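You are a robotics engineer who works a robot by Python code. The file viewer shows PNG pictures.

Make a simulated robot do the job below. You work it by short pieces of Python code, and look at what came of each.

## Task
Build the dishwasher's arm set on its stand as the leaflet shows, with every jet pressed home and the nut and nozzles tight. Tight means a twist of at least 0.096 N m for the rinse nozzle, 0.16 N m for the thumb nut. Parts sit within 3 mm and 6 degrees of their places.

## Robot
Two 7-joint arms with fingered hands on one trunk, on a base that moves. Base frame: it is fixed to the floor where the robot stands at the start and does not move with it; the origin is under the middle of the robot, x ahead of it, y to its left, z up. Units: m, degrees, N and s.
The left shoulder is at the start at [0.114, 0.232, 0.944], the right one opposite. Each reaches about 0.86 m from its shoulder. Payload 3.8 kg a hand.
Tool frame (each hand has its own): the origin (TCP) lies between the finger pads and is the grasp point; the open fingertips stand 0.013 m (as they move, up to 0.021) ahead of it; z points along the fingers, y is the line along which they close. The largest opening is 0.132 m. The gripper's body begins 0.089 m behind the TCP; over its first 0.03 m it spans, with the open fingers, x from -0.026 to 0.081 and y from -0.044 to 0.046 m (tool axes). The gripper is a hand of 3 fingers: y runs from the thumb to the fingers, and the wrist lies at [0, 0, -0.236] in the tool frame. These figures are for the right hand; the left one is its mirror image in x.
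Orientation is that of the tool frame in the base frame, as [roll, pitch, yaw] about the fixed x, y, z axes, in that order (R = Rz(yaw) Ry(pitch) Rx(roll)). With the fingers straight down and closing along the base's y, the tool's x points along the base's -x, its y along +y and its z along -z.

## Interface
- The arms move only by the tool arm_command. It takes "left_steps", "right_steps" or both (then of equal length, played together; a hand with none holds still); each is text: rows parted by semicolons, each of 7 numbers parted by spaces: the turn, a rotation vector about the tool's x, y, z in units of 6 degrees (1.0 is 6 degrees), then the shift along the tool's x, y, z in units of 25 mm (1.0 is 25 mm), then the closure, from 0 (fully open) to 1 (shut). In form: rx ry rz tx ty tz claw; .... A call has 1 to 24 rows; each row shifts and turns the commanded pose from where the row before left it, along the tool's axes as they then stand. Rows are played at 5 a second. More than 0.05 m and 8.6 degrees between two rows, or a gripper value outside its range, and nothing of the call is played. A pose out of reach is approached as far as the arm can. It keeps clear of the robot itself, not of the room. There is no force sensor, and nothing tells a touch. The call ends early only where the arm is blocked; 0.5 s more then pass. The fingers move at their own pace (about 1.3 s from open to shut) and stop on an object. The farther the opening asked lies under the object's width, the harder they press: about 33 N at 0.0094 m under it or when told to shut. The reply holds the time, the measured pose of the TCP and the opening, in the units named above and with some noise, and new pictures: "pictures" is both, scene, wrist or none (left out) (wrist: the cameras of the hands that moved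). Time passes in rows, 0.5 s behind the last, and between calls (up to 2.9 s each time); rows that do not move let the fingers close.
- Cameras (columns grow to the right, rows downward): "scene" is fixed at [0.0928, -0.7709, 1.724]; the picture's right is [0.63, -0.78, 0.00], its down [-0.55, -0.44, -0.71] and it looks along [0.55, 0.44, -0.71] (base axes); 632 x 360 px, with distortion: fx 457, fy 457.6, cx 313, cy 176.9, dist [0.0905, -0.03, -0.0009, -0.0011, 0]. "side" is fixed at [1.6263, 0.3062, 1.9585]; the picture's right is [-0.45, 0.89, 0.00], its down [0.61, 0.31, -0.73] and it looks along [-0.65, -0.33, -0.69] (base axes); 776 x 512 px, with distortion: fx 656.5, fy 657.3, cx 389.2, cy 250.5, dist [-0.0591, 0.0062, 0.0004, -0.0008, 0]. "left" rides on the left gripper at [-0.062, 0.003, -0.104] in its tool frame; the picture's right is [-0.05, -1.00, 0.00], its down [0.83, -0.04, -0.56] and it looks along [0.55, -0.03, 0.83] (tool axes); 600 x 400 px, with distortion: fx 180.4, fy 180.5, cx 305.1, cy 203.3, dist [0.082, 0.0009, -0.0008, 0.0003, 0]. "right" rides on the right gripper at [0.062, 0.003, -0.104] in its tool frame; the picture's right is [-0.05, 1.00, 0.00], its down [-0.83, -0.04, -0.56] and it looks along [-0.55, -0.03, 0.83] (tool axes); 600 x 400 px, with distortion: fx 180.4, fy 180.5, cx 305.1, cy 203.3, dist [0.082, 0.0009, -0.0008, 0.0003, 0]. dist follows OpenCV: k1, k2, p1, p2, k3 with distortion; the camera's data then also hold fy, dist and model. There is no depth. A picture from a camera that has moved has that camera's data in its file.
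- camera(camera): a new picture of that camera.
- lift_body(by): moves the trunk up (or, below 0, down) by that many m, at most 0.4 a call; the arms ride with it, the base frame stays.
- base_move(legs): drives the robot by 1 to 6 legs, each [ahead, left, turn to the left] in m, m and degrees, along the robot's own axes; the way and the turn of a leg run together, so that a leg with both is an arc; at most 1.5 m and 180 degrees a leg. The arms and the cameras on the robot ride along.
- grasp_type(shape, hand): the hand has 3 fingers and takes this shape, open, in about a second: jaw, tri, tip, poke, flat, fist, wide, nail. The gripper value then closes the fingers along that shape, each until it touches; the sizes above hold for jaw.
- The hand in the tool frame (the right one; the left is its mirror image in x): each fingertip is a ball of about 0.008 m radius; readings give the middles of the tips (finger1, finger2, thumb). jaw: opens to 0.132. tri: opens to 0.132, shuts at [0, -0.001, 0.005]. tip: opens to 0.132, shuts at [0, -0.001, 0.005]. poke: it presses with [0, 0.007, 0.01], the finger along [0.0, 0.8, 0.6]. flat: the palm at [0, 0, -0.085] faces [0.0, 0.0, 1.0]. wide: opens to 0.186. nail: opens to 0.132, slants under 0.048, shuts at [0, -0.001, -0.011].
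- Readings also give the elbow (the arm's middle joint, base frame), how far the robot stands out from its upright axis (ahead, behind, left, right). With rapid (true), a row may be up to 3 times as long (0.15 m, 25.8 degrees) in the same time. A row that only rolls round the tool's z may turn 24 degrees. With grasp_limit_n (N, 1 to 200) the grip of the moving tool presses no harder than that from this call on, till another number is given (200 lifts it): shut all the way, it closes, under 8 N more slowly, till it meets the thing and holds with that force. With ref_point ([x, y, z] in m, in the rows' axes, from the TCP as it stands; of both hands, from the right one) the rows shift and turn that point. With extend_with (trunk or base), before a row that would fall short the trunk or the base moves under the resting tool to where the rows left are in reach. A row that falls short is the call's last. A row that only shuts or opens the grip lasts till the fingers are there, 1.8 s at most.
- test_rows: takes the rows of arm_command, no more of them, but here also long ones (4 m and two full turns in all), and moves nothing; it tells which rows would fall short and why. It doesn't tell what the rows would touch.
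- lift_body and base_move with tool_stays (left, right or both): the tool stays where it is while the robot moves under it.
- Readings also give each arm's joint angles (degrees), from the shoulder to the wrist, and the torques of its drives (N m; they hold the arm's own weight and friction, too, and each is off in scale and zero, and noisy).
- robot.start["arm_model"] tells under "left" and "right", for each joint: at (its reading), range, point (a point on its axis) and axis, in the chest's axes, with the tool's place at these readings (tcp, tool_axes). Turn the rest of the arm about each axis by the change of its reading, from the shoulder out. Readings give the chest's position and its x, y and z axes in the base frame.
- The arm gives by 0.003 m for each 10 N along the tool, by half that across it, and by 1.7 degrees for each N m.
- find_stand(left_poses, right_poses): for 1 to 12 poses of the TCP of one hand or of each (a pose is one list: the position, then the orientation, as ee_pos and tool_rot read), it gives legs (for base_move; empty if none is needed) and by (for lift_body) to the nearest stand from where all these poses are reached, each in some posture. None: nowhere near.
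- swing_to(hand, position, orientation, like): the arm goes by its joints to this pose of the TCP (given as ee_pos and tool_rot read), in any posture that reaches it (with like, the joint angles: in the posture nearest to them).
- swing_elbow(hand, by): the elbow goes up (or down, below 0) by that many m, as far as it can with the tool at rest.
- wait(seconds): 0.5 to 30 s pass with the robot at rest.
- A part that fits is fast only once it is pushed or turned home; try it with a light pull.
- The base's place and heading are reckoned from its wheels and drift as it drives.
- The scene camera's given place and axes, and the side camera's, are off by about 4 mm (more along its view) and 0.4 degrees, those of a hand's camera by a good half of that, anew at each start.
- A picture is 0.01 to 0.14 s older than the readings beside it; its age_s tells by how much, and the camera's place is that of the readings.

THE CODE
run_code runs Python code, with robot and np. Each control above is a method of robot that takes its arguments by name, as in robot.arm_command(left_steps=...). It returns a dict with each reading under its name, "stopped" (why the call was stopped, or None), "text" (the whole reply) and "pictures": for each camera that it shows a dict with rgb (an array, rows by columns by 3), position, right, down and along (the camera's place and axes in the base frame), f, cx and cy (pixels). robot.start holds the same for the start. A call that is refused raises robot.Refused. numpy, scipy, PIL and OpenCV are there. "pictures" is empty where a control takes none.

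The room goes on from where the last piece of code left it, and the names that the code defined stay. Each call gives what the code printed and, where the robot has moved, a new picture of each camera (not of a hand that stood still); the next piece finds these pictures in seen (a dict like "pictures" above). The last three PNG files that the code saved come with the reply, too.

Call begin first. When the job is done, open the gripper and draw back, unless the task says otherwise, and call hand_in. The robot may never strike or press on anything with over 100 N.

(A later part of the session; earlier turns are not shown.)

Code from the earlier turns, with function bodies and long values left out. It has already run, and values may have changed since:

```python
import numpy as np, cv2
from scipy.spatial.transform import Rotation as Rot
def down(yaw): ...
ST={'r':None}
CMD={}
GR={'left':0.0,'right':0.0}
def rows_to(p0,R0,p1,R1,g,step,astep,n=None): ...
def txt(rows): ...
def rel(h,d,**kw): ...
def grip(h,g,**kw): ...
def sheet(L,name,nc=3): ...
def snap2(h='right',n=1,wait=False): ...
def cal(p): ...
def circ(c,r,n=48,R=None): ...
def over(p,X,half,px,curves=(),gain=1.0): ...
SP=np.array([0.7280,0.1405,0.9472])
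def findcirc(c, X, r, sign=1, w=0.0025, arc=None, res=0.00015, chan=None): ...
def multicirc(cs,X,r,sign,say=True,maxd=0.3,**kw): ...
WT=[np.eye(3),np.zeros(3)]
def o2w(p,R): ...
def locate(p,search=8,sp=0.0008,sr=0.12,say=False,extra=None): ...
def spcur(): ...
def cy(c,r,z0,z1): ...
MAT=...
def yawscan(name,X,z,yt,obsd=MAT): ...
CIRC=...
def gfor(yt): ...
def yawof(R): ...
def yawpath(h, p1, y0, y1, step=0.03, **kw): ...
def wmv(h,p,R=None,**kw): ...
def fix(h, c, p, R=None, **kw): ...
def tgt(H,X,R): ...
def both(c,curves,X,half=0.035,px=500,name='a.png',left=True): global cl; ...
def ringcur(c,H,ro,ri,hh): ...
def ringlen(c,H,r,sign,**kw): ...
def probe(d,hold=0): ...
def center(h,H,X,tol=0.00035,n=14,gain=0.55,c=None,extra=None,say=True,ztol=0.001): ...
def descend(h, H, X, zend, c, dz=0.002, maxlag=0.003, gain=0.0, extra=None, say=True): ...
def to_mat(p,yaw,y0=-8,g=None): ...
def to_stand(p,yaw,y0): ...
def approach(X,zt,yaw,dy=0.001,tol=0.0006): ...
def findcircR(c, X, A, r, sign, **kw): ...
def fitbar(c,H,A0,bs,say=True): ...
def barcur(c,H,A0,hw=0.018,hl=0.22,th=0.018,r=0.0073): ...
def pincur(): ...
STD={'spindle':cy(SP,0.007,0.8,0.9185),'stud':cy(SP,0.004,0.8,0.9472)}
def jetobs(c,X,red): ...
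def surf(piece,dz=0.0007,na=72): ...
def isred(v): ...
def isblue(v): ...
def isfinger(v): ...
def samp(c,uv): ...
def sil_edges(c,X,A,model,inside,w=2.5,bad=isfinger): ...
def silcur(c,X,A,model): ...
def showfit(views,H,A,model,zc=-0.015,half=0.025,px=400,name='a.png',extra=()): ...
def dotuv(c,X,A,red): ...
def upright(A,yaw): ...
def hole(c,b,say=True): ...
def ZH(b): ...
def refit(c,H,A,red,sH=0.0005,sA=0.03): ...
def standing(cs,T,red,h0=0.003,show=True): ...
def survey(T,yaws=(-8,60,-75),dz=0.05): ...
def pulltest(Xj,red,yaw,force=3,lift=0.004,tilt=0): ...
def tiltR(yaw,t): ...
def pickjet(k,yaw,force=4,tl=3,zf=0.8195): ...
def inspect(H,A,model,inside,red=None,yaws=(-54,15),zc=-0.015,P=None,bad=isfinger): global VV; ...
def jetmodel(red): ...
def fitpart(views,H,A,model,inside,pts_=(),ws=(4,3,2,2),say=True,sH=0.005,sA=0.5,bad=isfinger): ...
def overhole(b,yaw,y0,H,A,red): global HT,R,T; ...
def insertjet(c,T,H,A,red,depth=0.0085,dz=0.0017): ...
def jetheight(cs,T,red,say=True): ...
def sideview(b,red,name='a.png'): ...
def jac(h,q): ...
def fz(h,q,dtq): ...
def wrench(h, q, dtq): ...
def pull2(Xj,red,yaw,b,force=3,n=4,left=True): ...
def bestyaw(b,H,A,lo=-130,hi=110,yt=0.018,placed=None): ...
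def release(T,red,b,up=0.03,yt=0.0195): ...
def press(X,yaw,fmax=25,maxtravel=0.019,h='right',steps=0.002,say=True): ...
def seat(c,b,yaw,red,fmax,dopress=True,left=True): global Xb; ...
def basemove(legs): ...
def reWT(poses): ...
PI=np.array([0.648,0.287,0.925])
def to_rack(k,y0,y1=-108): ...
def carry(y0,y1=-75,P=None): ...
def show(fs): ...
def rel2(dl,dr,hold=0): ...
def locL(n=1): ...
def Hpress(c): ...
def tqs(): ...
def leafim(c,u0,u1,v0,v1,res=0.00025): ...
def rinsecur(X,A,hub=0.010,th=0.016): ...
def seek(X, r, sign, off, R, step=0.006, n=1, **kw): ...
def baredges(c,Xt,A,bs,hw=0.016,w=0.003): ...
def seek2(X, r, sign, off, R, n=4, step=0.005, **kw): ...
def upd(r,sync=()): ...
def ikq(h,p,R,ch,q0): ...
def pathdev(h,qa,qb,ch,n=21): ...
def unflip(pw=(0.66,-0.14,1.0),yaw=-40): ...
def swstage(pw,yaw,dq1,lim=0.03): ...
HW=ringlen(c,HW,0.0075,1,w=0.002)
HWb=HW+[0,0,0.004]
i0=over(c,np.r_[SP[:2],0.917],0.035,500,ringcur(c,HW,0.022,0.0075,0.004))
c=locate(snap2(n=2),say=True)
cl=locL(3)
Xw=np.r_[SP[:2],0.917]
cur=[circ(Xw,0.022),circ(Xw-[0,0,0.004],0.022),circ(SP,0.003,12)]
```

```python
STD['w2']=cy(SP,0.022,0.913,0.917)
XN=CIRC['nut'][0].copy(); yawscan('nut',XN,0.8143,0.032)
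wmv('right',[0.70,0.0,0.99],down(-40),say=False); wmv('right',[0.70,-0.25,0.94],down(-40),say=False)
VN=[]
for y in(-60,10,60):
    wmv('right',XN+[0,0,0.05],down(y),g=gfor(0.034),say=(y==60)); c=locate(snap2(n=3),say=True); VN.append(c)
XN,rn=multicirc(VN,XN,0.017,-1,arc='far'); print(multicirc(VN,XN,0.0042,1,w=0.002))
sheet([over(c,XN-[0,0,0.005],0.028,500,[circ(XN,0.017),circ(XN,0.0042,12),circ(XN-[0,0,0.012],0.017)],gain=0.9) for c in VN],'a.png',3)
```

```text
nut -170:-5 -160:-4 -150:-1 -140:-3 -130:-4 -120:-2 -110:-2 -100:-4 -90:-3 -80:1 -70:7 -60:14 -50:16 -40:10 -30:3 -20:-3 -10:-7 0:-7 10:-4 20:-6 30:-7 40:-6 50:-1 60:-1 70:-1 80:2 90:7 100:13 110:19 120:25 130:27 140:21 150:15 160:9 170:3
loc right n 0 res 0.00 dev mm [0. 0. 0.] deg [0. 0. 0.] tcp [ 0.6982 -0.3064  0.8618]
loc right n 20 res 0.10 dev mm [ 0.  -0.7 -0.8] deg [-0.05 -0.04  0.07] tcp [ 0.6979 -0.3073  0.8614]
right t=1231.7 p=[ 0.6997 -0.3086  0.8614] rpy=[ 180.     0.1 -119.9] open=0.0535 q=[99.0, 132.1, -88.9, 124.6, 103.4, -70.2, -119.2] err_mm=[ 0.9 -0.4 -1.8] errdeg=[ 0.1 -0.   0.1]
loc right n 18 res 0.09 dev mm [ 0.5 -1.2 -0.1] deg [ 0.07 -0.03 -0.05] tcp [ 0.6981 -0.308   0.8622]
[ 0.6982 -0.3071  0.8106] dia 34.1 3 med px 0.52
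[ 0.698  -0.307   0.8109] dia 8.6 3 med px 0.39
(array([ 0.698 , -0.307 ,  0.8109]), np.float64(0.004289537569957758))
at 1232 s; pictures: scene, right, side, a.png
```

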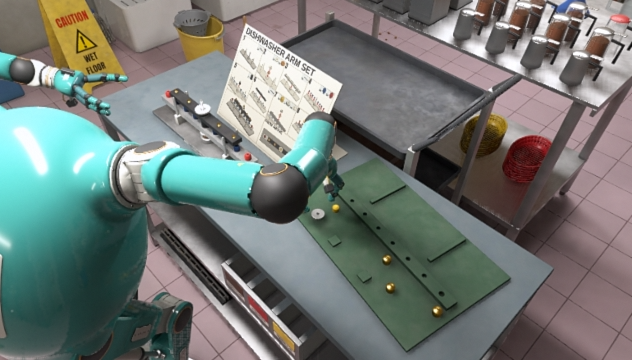

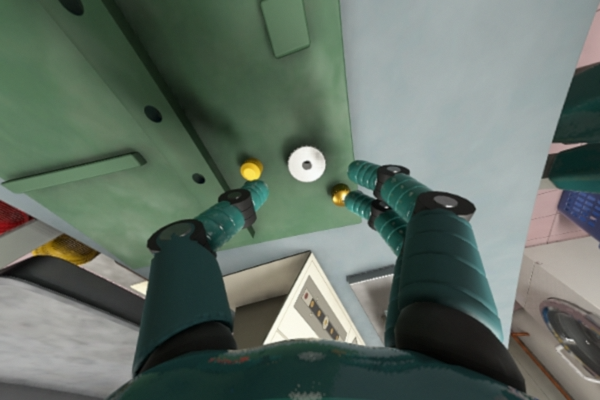

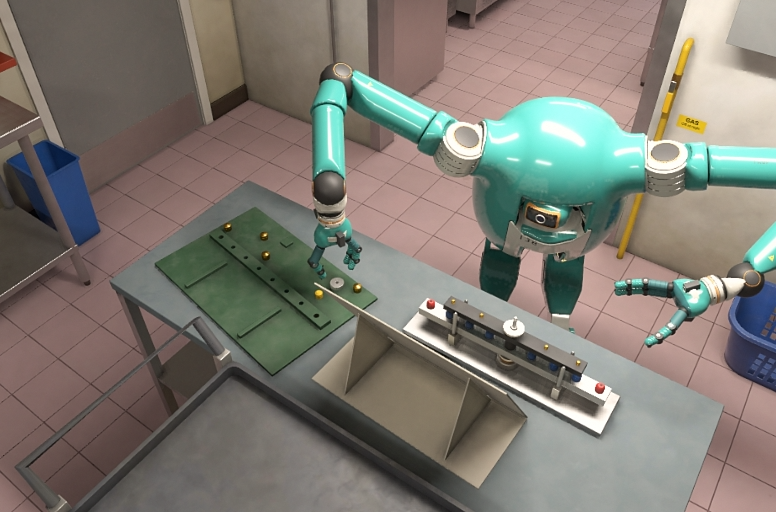

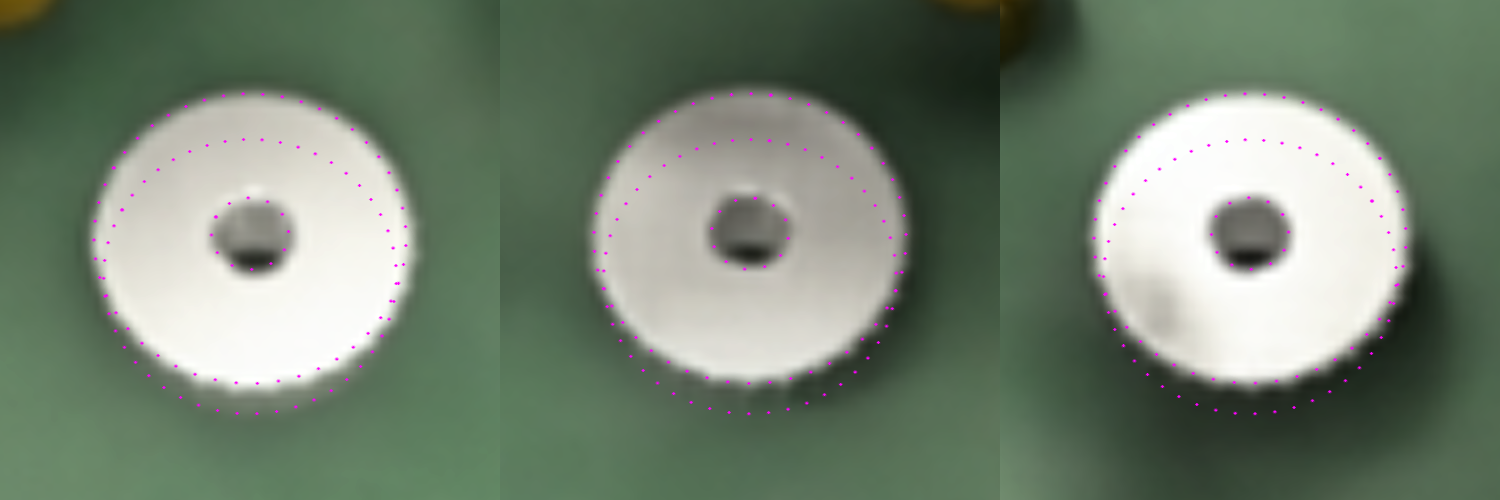

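```python
XN=np.array([0.6983,-0.3069,0.8128]); R=down(-52); wmv('right',XN+[0,0,0.04],R,g=gfor(0.032),say=False)
off=-0.0015*R[:,1]
c=seek2(XN,0.017,-1,off+[0,0,0.02],R,n=1,step=0.01,arc='far')
c=seek2(XN,0.017,-1,off+[0,0,0.8143-XN[2]],R,n=4,arc='far')
i0=over(c,XN,0.05,500,[circ(XN,0.017),circ(XN,0.0042,16)])
grip('right',1.0,grasp_limit_n=4,hold=6,say=False); grip('right',1.0,grasp_limit_n=8,hold=3,say=False)
c=locate(snap2(n=2)); o=findcirc(c,XN,0.017,-1,arc='far'); HN=c['wR'].T@(o[0]-c['wp']); print(o,HN,c['tips'],ST['r']['right_opening'])
i1=over(c,XN,0.05,500,ringcur(c,HN,0.017,0.0042,0.014))
CIRC.pop('nut'); MAT.pop('nut')
rel('right',[0,0,0.012],step=0.003,say=False); rel('right',[0,0,0.04],step=0.01,say=False)
c=locate(snap2(n=2)); H1=ringlen(c,HN,0.017,-1,arc='far'); print((H1-HN)*1000,c['tips'],ST['r']['right_opening'])
sheet([i0,i1,over(c,c['wp']+c['wR']@HN,0.05,500,ringcur(c,HN,0.017,0.0042,0.014))],'a.png',3)
```

```text
seek n 0 r 17.03 dzr -2.0 e [ -1.7  -0.7 -20. ]
seek n 0 r 16.92 dzr -2.3 e [-0.7  0.3  0. ]
seek n 0 r 16.92 dzr -2.3 e [ -0.7   0.2 -18.5]
seek n 0 r 17.03 dzr -1.0 e [0.2 0.  0. ]
(array([ 0.6979, -0.3057,  0.8128]), np.float64(0.016979092297049133), np.float64(9.268774690016947e-05), np.float64(1.0)) [0.0003 0.002  0.0003] [[ 0.012   0.0216  0.0052]
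 [-0.0123  0.0197  0.0046]
 [-0.0003 -0.0207  0.0049]] 0.0261
circle (array([ 0.6975, -0.3043,  0.8641]), np.float64(0.01702281720750488), np.float64(8.412703684601043e-05), np.float64(0.9583333333333334))
[ 0.1498 -0.0113 -0.0002] [[ 0.012   0.0216  0.0052]
 [-0.0123  0.0197  0.0046]
 [-0.0003 -0.0207  0.0049]] 0.0262
at 1243 s; pictures: scene, right, side, a.png
```

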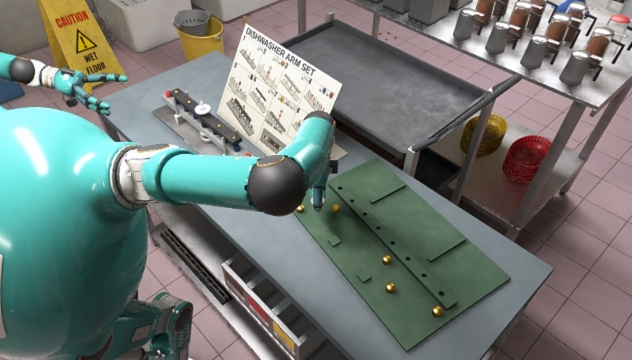

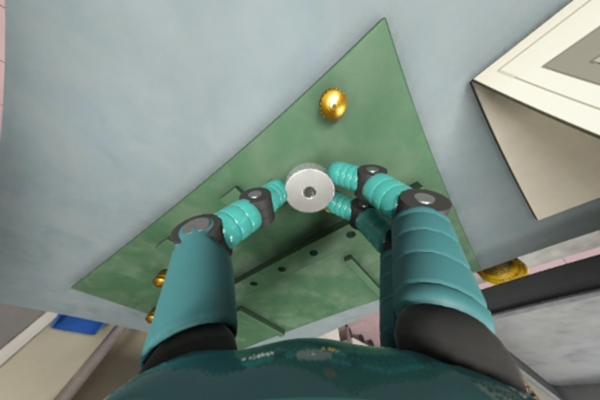

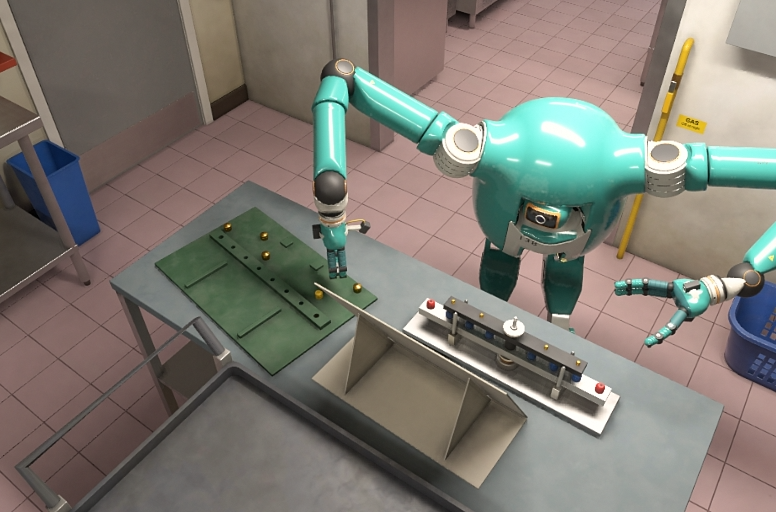

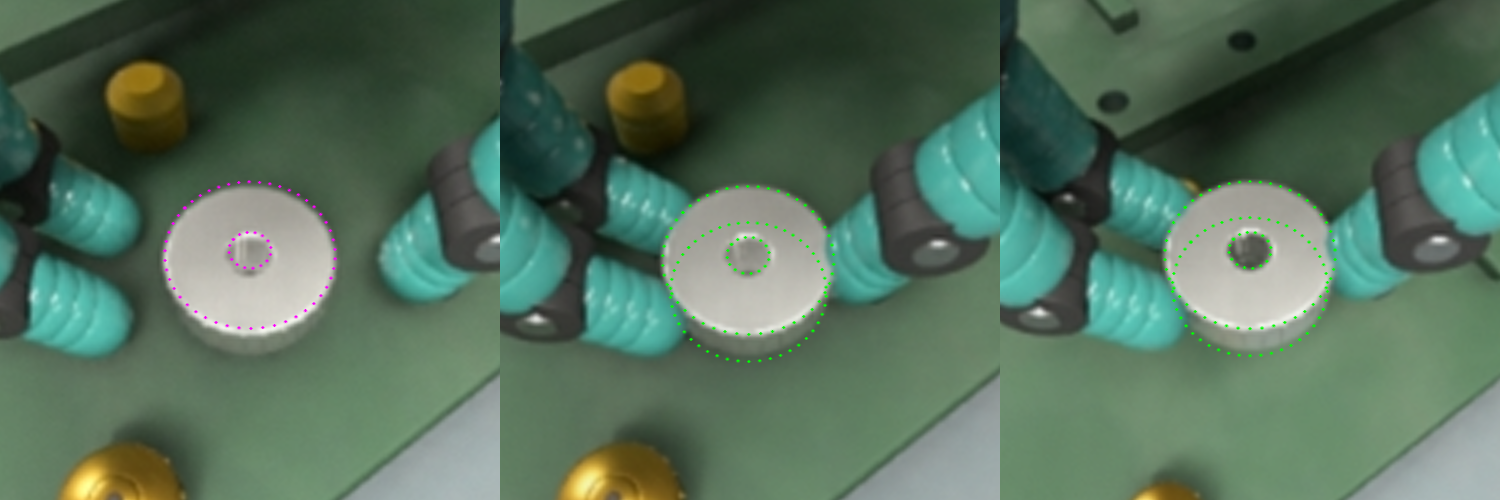

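```python
wmv('right',[0.69,-0.27,0.95],say=False,step=0.02); wmv('right',[0.66,-0.05,0.99],say=False,step=0.025); wmv('right',[0.64,0.2,0.985],down(-20),say=False,step=0.025)
VV=[]
for y in (10,-75):
    wmv('right',PI+[0,0,0.0],down(y),say=(y<0)); c=locate(snap2(n=2)); cl=locL(3); VV+=[(c,c['wp'],c['wR']),(cl,c['wp'],c['wR'])]; print((ringlen(c,HN,0.017,-1,arc='far')-HN)*1000)
sheet([over(v[0],v[1]+v[2]@HN-[0,0,0.006],0.03,450,[circ(v[1]+v[2]@HN,0.017),circ(v[1]+v[2]@HN-[0,0,0.012],0.017)],gain=1.0) for v in VV],'a.png',4)
```

```text
circle (array([0.6462, 0.2874, 0.9223]), np.float64(0.01659757689096999), np.float64(0.00013199289411632703), np.float64(0.8958333333333334))
[ 0.0484 -0.5435  0.0022]
right t=1253.9 p=[0.6485 0.2843 0.921 ] rpy=[-179.9    0.   105.1] open=0.0258 q=[123.5, 28.2, -72.0, 89.7, 98.4, -93.9, 91.8] err_mm=[-0.1 -1.3 -3.8] errdeg=[-0.   0.1  0.1]
circle (array([0.6492, 0.2883, 0.9218]), np.float64(0.016763324026690972), np.float64(0.00015357085384066355), np.float64(0.9583333333333334))
[ 0.5498 -0.4031  0.0015]
at 1254 s; pictures: scene, right, side, a.png
```

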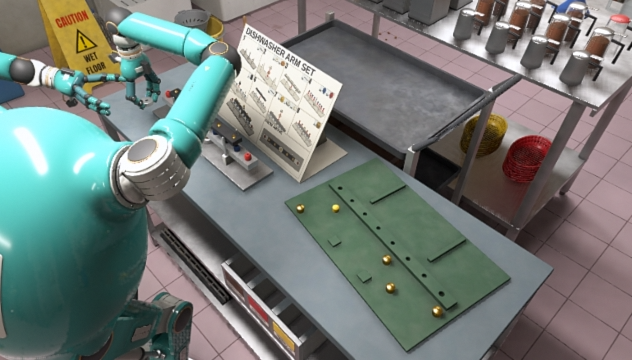

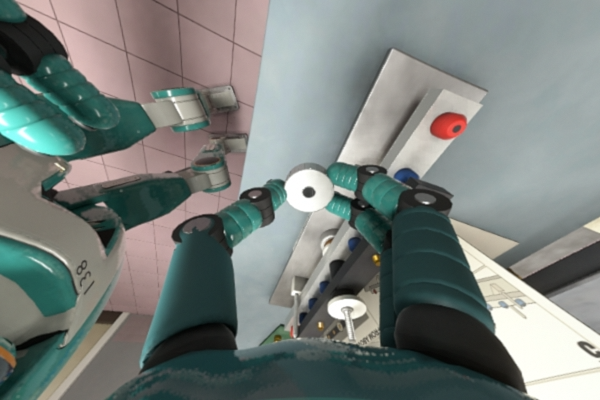

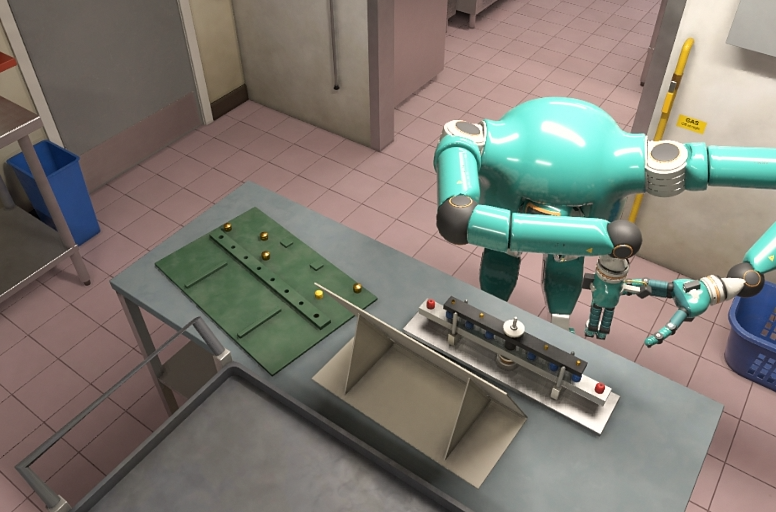

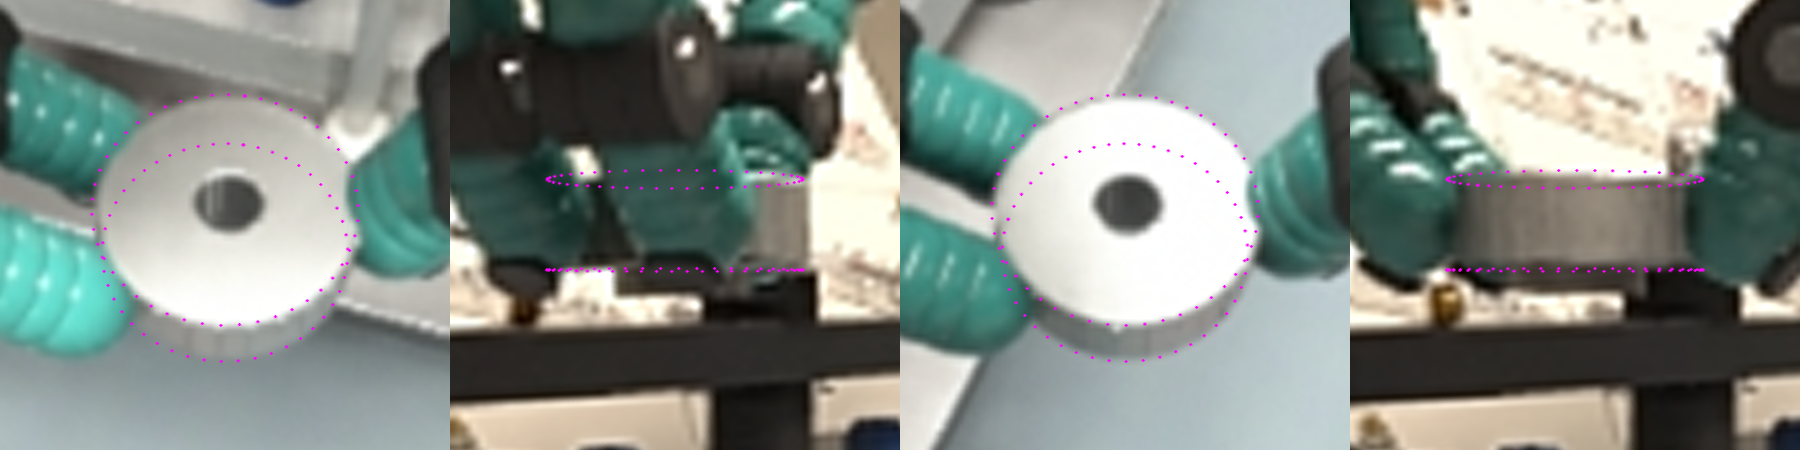

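```python
c=VV[2][0]; HN=ringlen(c,HN,0.0043,1,w=0.002); print(HN); HNb=HN+[0,0,0.015]
yw=45; R=down(yw)
wmv('right',[0.65,0.27,0.99],say=False); yawpath('right',tgt(HNb,SP+[0,0,0.025],R),-75,yw)
c=center('right',HNb,SP+[0,0,0.007],tol=0.0008,n=4)
H1=ringlen(c,HN,0.0043,1,w=0.002); print((H1-HN)*1000); HN=H1; HNb=HN+[0,0,0.015]
c=center('right',HNb,SP+[0,0,0.002],tol=0.0003,n=10,c=c,ztol=0.0007)
print(np.degrees(Rot.from_matrix(c['wR']@R.T).as_rotvec()))
both(c,ringcur(c,HN,0.017,0.0043,0.012)+spcur()[:2],np.r_[SP[:2],0.95])
```

```text
circle (array([0.6493, 0.288 , 0.9218]), np.float64(0.004274338971845945), np.float64(3.6056107293449755e-06), np.float64(1.0))
[0.0006 0.0016 0.0003]
right t=1259.0 p=[0.7316 0.1395 0.9863] rpy=[-179.9   -0.1 -135. ] open=0.0251 q=[120.3, 54.4, -63.9, 101.5, 104.1, -102.3, -40.5] err_mm=[ 1.5  1.1 -1. ] errdeg=[-0.1  0.   0. ]
center [0.76, 0.51] err [-0.32 -0.4   0.68] n 76 res 0.08
circle (array([0.7277, 0.1411, 0.9685]), np.float64(0.004283572547555859), np.float64(0.00012623320010992246), np.float64(1.0))
[ 0.3529  0.5701 -0.0011]
center [0.64, 1.23, 0.09] err [-0.01  0.09  0.18] n 77 res 0.08
[-0.0835 -0.0514 -0.142 ]
loc left n 57 res 0.14 dev mm [-0.8  1.7  0.9] deg [-0.17 -0.41  0.06] tcp [0.5992 0.3595 0.941 ]
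at 1261 s; pictures: scene, right, side, a.png
```

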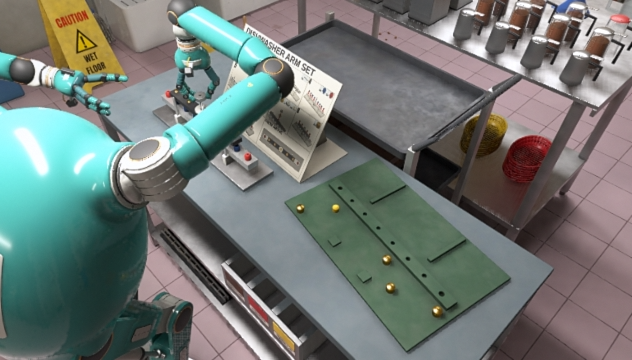

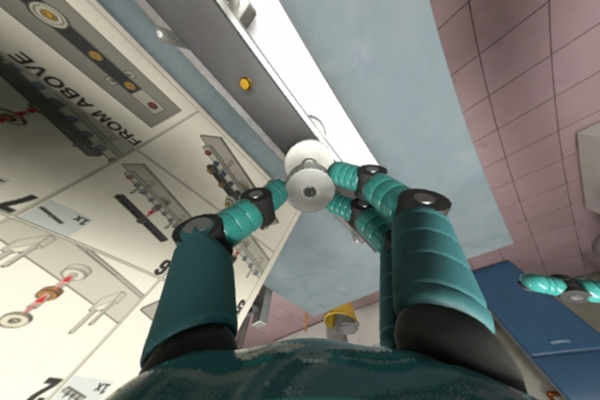

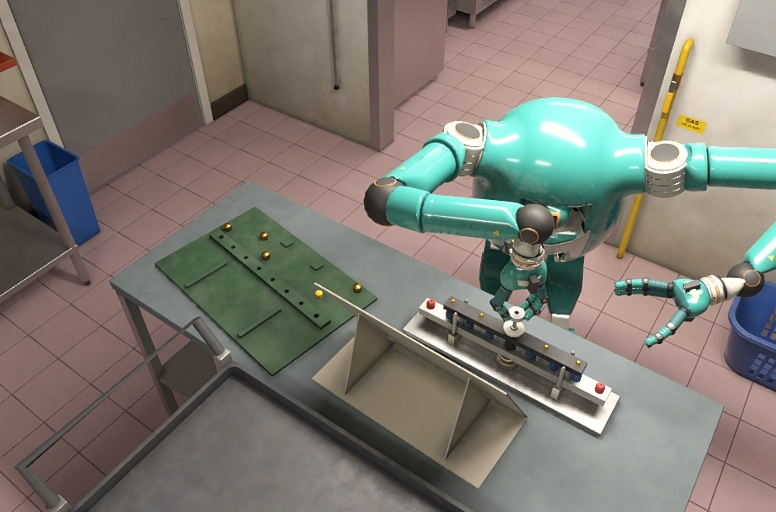

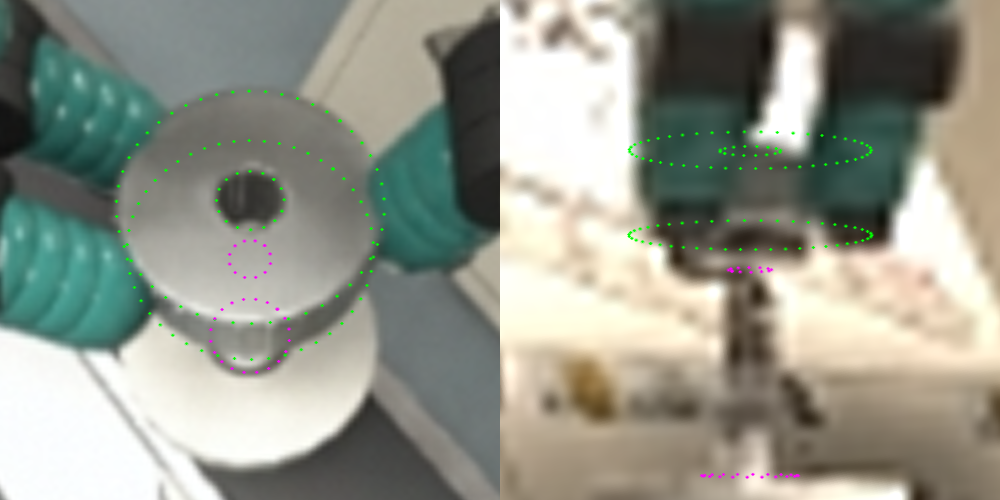

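```python
def sink(H,X,zend,c,dz=0.001,maxlag=0.0018,gain=0.3,Fmax=6,track=None):
    zc=(c['wp']+c['wR']@H)[2]; tq0=np.array(c['tq'])
    while zc>zend+1e-5:
        d=min(dz,zc-zend); zc-=d; e=np.array(X[:2])-(c['wp']+c['wR']@H)[:2]
        rel('right',WT[0].T@np.r_[gain*e,-d],say=False,step=0.004); c=locate(snap2()); P=c['wp']+c['wR']@H; dt=np.array(c['tq'])-tq0
        F=wrench('right',c['q'],dt); tk=track(c) if track else ''
        print('  z %.4f lag %.1f lat'%(P[2],(P[2]-zc)*1000),((P[:2]-X[:2])*1000).round(2),'F',F.round(1),'fz %.1f'%fz('right',c['q'],dt),'t7 %.3f'%c['tq'][6],tk)
        if P[2]-zc>maxlag or -F[2]>Fmax: print('  resists'); return c,False
    return c,True
def trackN(c):
    X=c['wp']+c['wR']@HN; o=findcirc(c,X,0.017,-1,w=0.002); o2=findcirc(c,X,0.0043,1,w=0.0015)
    return [None if q is None else ((c['wR'].T@(q[0]-X))[:2]*1000).round(2).tolist() for q in(o,o2)]
c,ok=sink(HNb,SP,0.938,c,track=trackN)
both(c,ringcur(c,HN,0.017,0.0043,0.012)+spcur()[:2],np.r_[SP[:2],0.945])
```

```text
z 0.9477 lag -0.3 lat [-0.2  -0.01] F [ 0.1 -0.1 -0.1] fz 0.1 t7 0.090 [[0.16, 0.23], [-0.07, 0.05]]
  z 0.9476 lag 0.6 lat [-0.75  0.74] F [ 0.4  0.1 -0.8] fz 0.7 t7 0.030 [[0.12, 0.19], [-0.05, 0.03]]
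  z 0.9456 lag -0.4 lat [-1.29 -0.02] F [-0.1 -0.  -0.4] fz 0.4 t7 0.090 [[0.25, 0.23], [-0.03, 0.01]]
  z 0.9454 lag 0.4 lat [-0.6  -0.59] F [ 0.4  0.  -1.3] fz 1.3 t7 0.120 [[0.22, 0.28], [0.02, 0.06]]
  z 0.9434 lag -0.6 lat [-0.46 -0.57] F [ 0.3 -0.  -0.9] fz 0.9 t7 0.090 [[0.09, 0.16], [-0.02, 0.01]]
  z 0.9421 lag -0.9 lat [0.29 0.07] F [ 0.7  0.1 -0.7] fz 0.5 t7 0.060 [[0.02, 0.12], [-0.02, -0.02]]
  z 0.9420 lag -0.0 lat [0.31 0.15] F [ 0.7  0.4 -1.2] fz 1.0 t7 0.090 [[0.02, 0.11], [0.01, -0.03]]
  z 0.9407 lag -0.3 lat [0.35 0.15] F [ 0.5  0.1 -0.7] fz 0.6 t7 0.100 [[0.03, 0.1], [0.12, -0.03]]
  z 0.9393 lag -0.7 lat [0.34 0.14] F [ 0.5  0.1 -0.8] fz 0.7 t7 0.100 [[0.09, 0.12], [0.14, -0.02]]
  z 0.9392 lag 0.1 lat [0.32 0.16] F [ 0.7  0.3 -1.2] fz 1.0 t7 0.090 [[0.07, 0.09], [0.17, -0.05]]
  z 0.9368 lag -1.2 lat [-0.15 -0.24] F [-0.   0.  -0.2] fz 0.1 t7 0.040 [[0.11, 0.1], [0.19, -0.05]]
  z 0.9369 lag -1.1 lat [-0.29 -0.37] F [0.2 0.1 0.2] fz -0.4 t7 0.080 [[0.13, 0.09], [0.19, -0.04]]
loc left n 66 res 0.14 dev mm [-1.1  1.8  1. ] deg [-0.17 -0.41  0.09] tcp [0.5988 0.3596 0.941 ]
at 1268 s; pictures: scene, right, side, a.png
```

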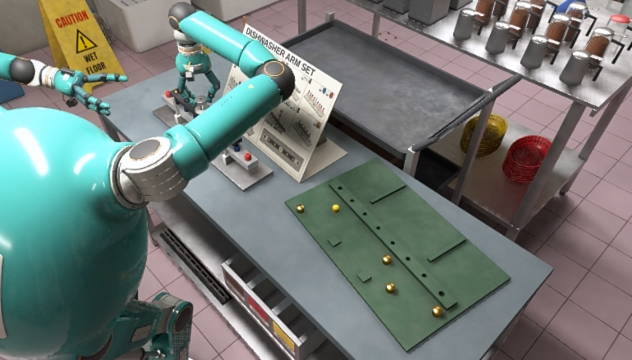

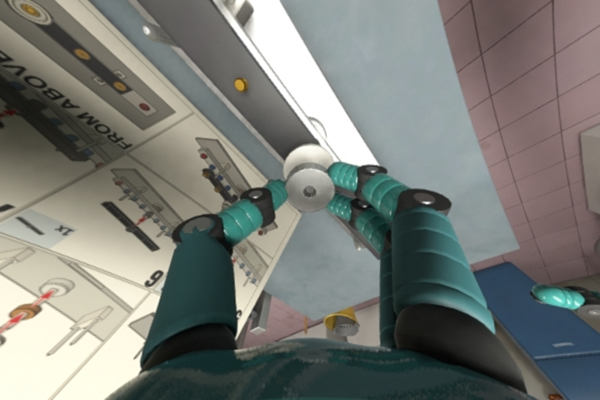

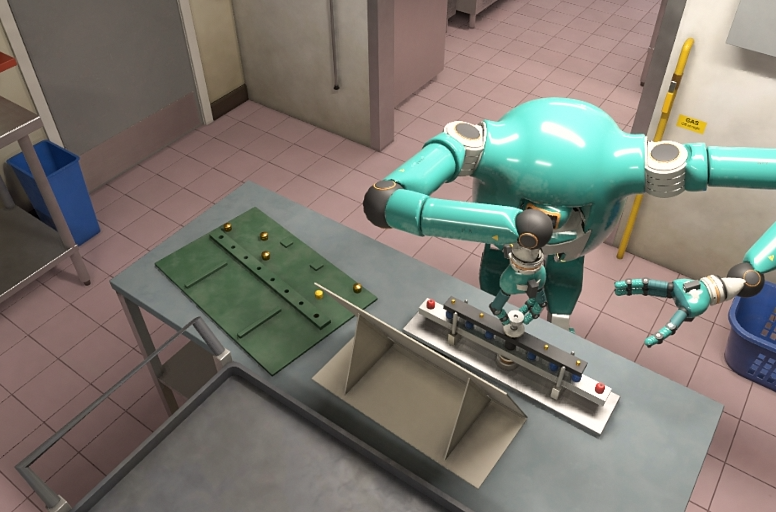

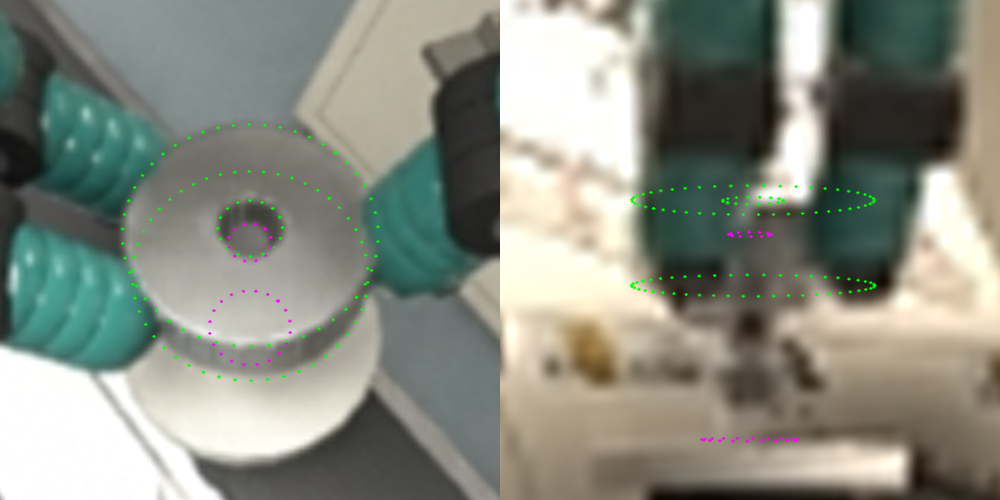

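```python
def trackN(c):
    X=c['wp']+c['wR']@HN; o=findcirc(c,X,0.017,-1,w=0.002)
    return None if o is None else ((c['wR'].T@(o[0]-X))[:2]*1000).round(2).tolist()
c,ok=sink(HNb,SP,0.9175,c,dz=0.0012,maxlag=0.0022,Fmax=5,track=trackN)
both(c,ringcur(c,HN,0.017,0.0043,0.012)+spcur()[:2],np.r_[SP[:2],0.935])
```

```text
z 0.9370 lag 1.3 lat [-0.23 -0.38] F [ 0.4  0.3 -1.3] fz 1.3 t7 0.080 [0.11, 0.1]
  z 0.9357 lag 1.1 lat [-0.02 -0.42] F [ 0.1 -0.1 -1. ] fz 1.2 t7 0.090 [0.06, 0.09]
  z 0.9343 lag 1.0 lat [-0.02 -0.43] F [ 0.3 -0.1 -0.7] fz 0.9 t7 0.080 [0.12, 0.14]
  z 0.9342 lag 2.1 lat [-0.03 -0.39] F [ 0.4  0.2 -1.4] fz 1.5 t7 0.090 [0.07, 0.1]
  z 0.9329 lag 1.9 lat [-0.04 -0.4 ] F [ 0.2 -0.  -0.8] fz 1.0 t7 0.090 [0.05, 0.1]
  z 0.9315 lag 1.8 lat [-0.05 -0.37] F [ 0.2  0.  -0.8] fz 0.9 t7 0.110 [0.06, 0.08]
  z 0.9303 lag 1.7 lat [-0.03 -0.32] F [ 0.2  0.1 -0.8] fz 0.9 t7 0.100 [0.06, 0.08]
  z 0.9290 lag 1.6 lat [0.44 0.39] F [ 0.6  0.4 -1.3] fz 1.2 t7 0.120 [0.11, 0.11]
  z 0.9277 lag 1.5 lat [0.43 0.34] F [ 0.4  0.2 -1. ] fz 1.1 t7 0.110 [0.06, 0.08]
  z 0.9264 lag 1.5 lat [-0.16  0.97] F [ 0.2  0.7 -1.1] fz 1.0 t7 0.090 [0.03, 0.02]
  z 0.9244 lag 0.6 lat [-0.16  0.53] F [ 0.6  1.5 -0.6] fz 0.3 t7 0.130 [0.22, -0.17]
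  z 0.9242 lag 1.6 lat [-0.21  0.52] F [ 0.6  1.3 -3.1] fz 2.7 t7 0.080 [0.07, -0.15]
  z 0.9240 lag 2.7 lat [-0.15  0.41] F [ 1.1 -0.7 -3.3] fz 3.5 t7 0.040 [0.0, -0.06]
  resists
loc left n 63 res 0.13 dev mm [-1.   1.7  1.1] deg [-0.16 -0.39  0.06] tcp [0.5988 0.3596 0.9412]
at 1274 s; pictures: scene, right, side, a.png
```

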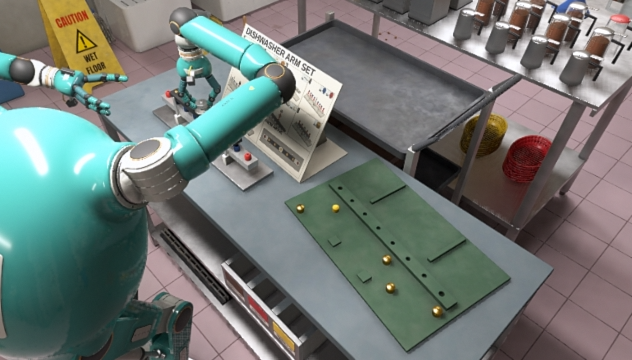

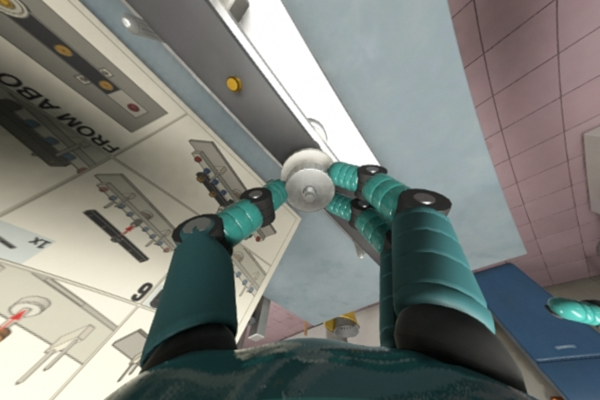

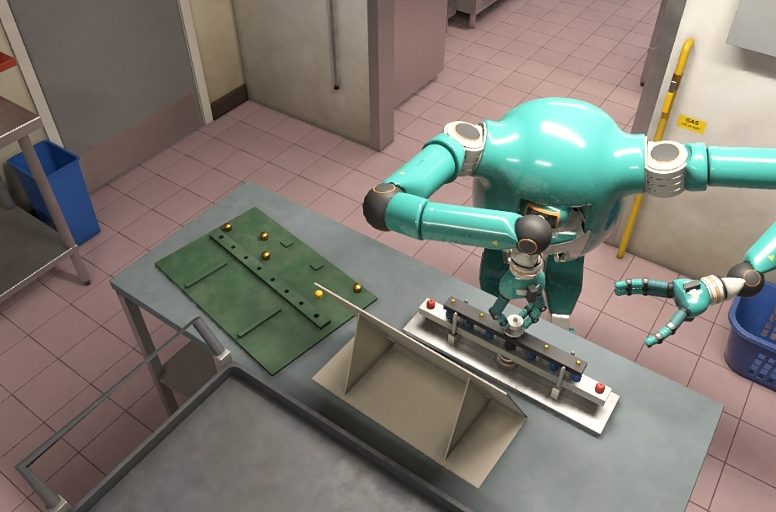

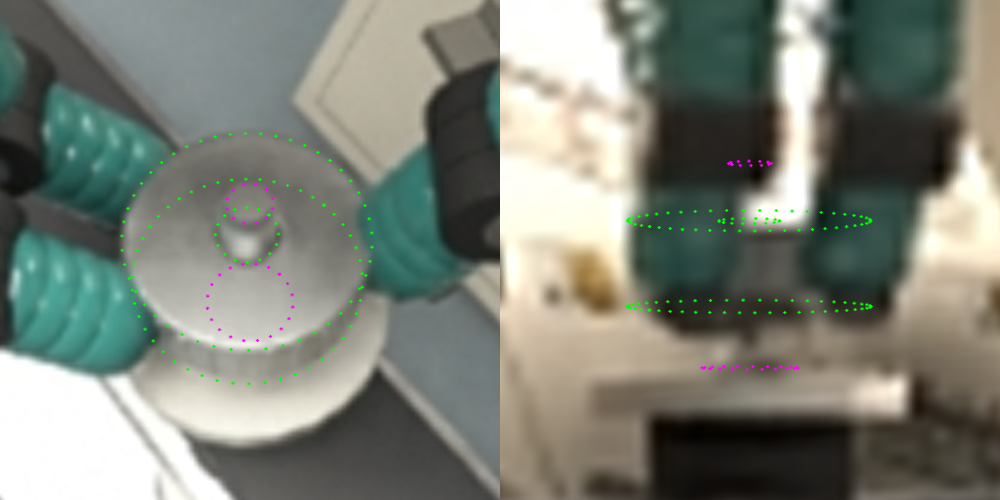

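```python
def twist(deg,H,dz=0.0,dxy=(0,0),astep=8,h='right',hold=0,**kw):
    # clockwise seen from above by deg about the vertical through in-hand point H
    p0,R0=CMD[h]; C0=p0+R0@np.array([H[0],H[1],0]); n=max(1,int(np.ceil(abs(deg)/astep))); way=[]; d=WT[0].T@np.r_[dxy,dz]
    for i in range(1,n+1):
        Rz=Rot.from_rotvec([0,0,-np.radians(deg)*i/n]).as_matrix(); Rn=Rz@R0; way.append((C0+d*i/n-Rn@np.array([H[0],H[1],0]),Rn))
    rows=[]; p,R_=p0,R0
    for p1,R1 in way: rows+=list(rows_to(p,R_,p1,R1,GR[h],0.05,30,n=1)); p,R_=p1,R1
    rows+=[list(rows_to(p,R_,p,R_,GR[h],0.05,30,n=1))[0]]*hold
    for k in range(0,len(rows),24):
        r=robot.arm_command(**{h+'_steps':txt(rows[k:k+24])},pictures='none',**kw); upd(r)
        if r['stopped']: print('STOPPED',r['stopped']); raise RuntimeError
    CMD[h]=(p,R_); return r
def ywn(h='right'):
    R_=o2w(*CMD[h])[1]; return np.degrees(np.arctan2(-R_[1,0],-R_[0,0]))
def tlog(H,Hb,X,tq0=None,n=1):
    c=locate(snap2(n=n)); P=c['wp']+c['wR']@Hb; cp,cR=o2w(*CMD['right']); Pc=cp+cR@Hb
    lag=np.degrees(Rot.from_matrix(c['wR']@cR.T).as_rotvec()[2])
    print('yaw %.0f q7 %.0f n %d z %.4f cmdz %.4f lat'%(ywn(),c['q'][6],c['n'],P[2],Pc[2]),((P-X)[:2]*1000).round(1),'cmdlat',((Pc-X)[:2]*1000).round(1),'t7 %.2f'%c['tq'][6],'t56',c['tq'][4:6],'lag %.2f'%lag,'op',ST['r']['right_opening'],'' if tq0 is None else 'fz %.1f'%fz('right',c['q'],np.array(c['tq'])-tq0))
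    return c
c=tlog(HN,HNb,SP)
for i in range(6):
    twist(24,HN,dz=-0.0001); c=tlog(HN,HNb,SP); print('   ',trackN(c))
    if abs(c['tq'][6]-0.08)>0.2: break
both(c,ringcur(c,HN,0.017,0.0043,0.012)+spcur()[:2],np.r_[SP[:2],0.935])
```

```text
yaw 45 q7 -40 n 56 z 0.9240 cmdz 0.9242 lat [-0.2  0.4] cmdlat [ 0.3 -0.1] t7 0.04 t56 [-0.26, -0.12] lag -0.12 op 0.0255 
yaw 21 q7 -16 n 85 z 0.9235 cmdz 0.9241 lat [-0.1  0.6] cmdlat [ 0.3 -0.1] t7 0.15 t56 [0.05, 0.06] lag -0.02 op 0.0254 
    [-0.05, -0.02]
yaw -3 q7 8 n 103 z 0.9232 cmdz 0.9240 lat [0.1 0.3] cmdlat [ 0.3 -0.1] t7 0.13 t56 [0.01, -0.03] lag 0.10 op 0.0259 
    [0.15, 0.08]
yaw -27 q7 32 n 63 z 0.9231 cmdz 0.9239 lat [ 0.1 -0.1] cmdlat [ 0.3 -0.1] t7 0.14 t56 [0.1, -0.09] lag -0.17 op 0.0258 
    [-0.21, 0.18]
yaw -51 q7 56 n 88 z 0.9230 cmdz 0.9238 lat [ 0.3 -0.2] cmdlat [ 0.3 -0.1] t7 0.15 t56 [-0.28, -0.37] lag 0.07 op 0.0257 
    [0.28, 0.01]
yaw -75 q7 80 n 70 z 0.9214 cmdz 0.9237 lat [ 0.8 -1.1] cmdlat [ 0.3 -0.1] t7 0.14 t56 [-0.06, 0.89] lag 0.14 op 0.025 
    [-0.01, -0.54]
yaw -99 q7 104 n 51 z 0.9215 cmdz 0.9236 lat [ 0.1 -1.1] cmdlat [ 0.3 -0.1] t7 0.14 t56 [0.22, 0.69] lag -0.05 op 0.0249 
    [0.13, -0.48]
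loc left n 67 res 0.14 dev mm [-1.5  1.7  0.1] deg [-0.15 -0.39  0.14] tcp [0.5984 0.3594 0.9413]
at 1279 s; pictures: scene, right, side, a.png
```

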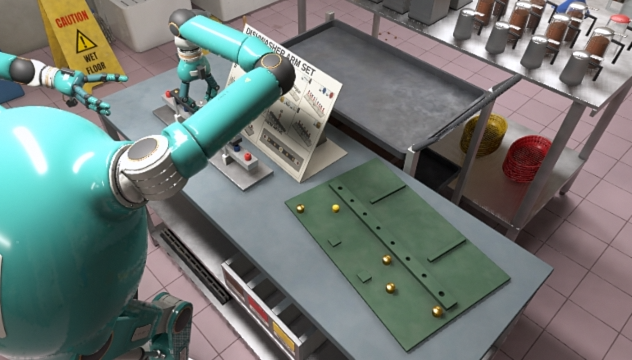

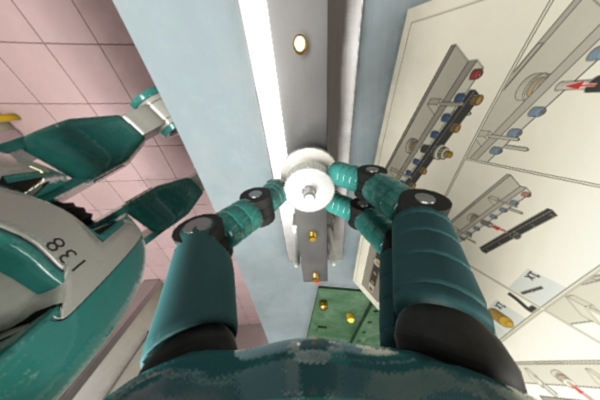

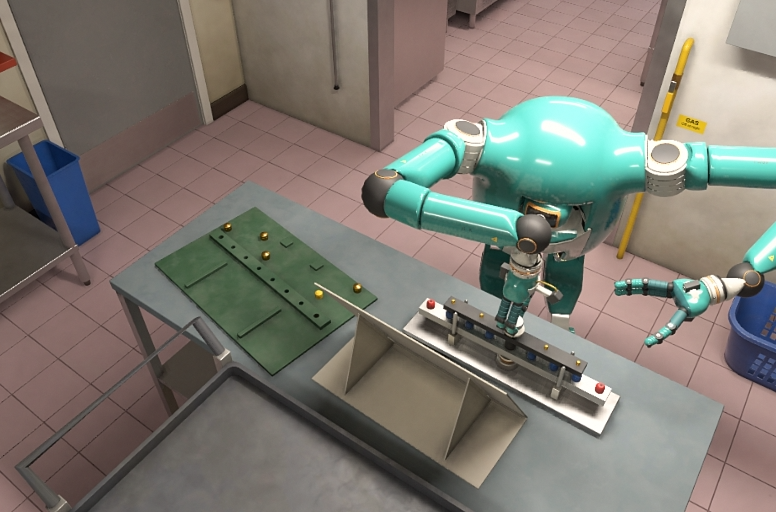

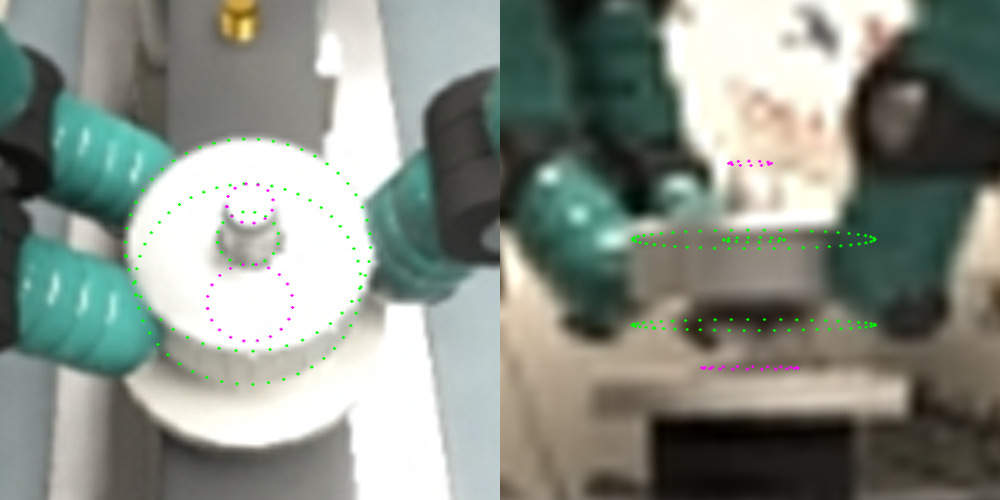

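```python
def axisz(c,Xg,r,sign,axis=None,**kw):
    # height at which a circle seen near Xg lies on the vertical axis
    axis=Xg if axis is None else axis; X=np.array(Xg,float)
    for it in range(2):
        o=findcirc(c,X,r,sign,**kw)
        if o is None: return None
        d=o[0]-c['position']; t=((axis[:2]-c['position'][:2])@d[:2])/(d[:2]@d[:2]); P=c['position']+t*d; X=np.r_[axis[:2],P[2]]
    return P,o[1],o[2]
def spin(deg,H=np.zeros(3),dz=0):
    # free turn with open fingers: pure roll rows
    return twist(deg,np.zeros(3),dz=dz,astep=(23 if dz==0 else 8))
twist(56,HN,dz=-0.0001); c=tlog(HN,HNb,SP)
grip('right',gfor(0.031),say=False,hold=2)
rel('right',[0,0,0.002],say=False)
OFF=[]
for d in(-95,-50,-50):
    spin(d); c=locate(snap2(n=3)); cp,cR=o2w(*CMD['right']); OFF.append(c['wp']-cp); print(round(ywn()),c['n'],(OFF[-1]*1000).round(1),axisz(c,np.r_[SP[:2],0.938],0.017,-1,arc='far'),axisz(c,SP,0.003,-1,w=0.0012))
    if d==-95: cl=locL(3); i1=over(cl,np.r_[SP[:2],0.93],0.025,600,[circ(np.r_[SP[:2],0.938],0.017),circ(np.r_[SP[:2],0.917],0.022)])
sheet([over(c,np.r_[SP[:2],0.93],0.03,600,[circ(np.r_[SP[:2],0.938],0.017),circ(SP,0.003,12)]),i1],'a.png')
```

```text
yaw -155 q7 160 n 35 z 0.9214 cmdz 0.9235 lat [-0.5 -0.3] cmdlat [ 0.3 -0.1] t7 0.13 t56 [-1.01, 0.76] lag -0.16 op 0.0249 
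-60 74 [-0.2  0.4 -3.8] (array([0.728 , 0.1405, 0.9377]), np.float64(0.017015659866798507), np.float64(0.00011287205133945176)) (array([0.7282, 0.1406, 0.9463]), np.float64(0.0024829228604130596), np.float64(1.0159451174885249e-05))
-10 98 [ 0.1 -0.1 -2.2] (array([0.7281, 0.1408, 0.9386]), np.float64(0.016678440125767052), np.float64(0.00015043096645447722)) (array([0.7281, 0.1409, 0.947 ]), np.float64(0.0029500818096436267), np.float64(5.74109975614071e-06))
40 61 [-0.6  0.1 -2.3] (array([0.7278, 0.1408, 0.9382]), np.float64(0.01703696869431619), np.float64(0.00012147090400827648)) (array([0.7279, 0.1406, 0.9475]), np.float64(0.0028526556133782123), np.float64(0.00013548957169614434))
at 1287 s; pictures: scene, right, side, a.png
```

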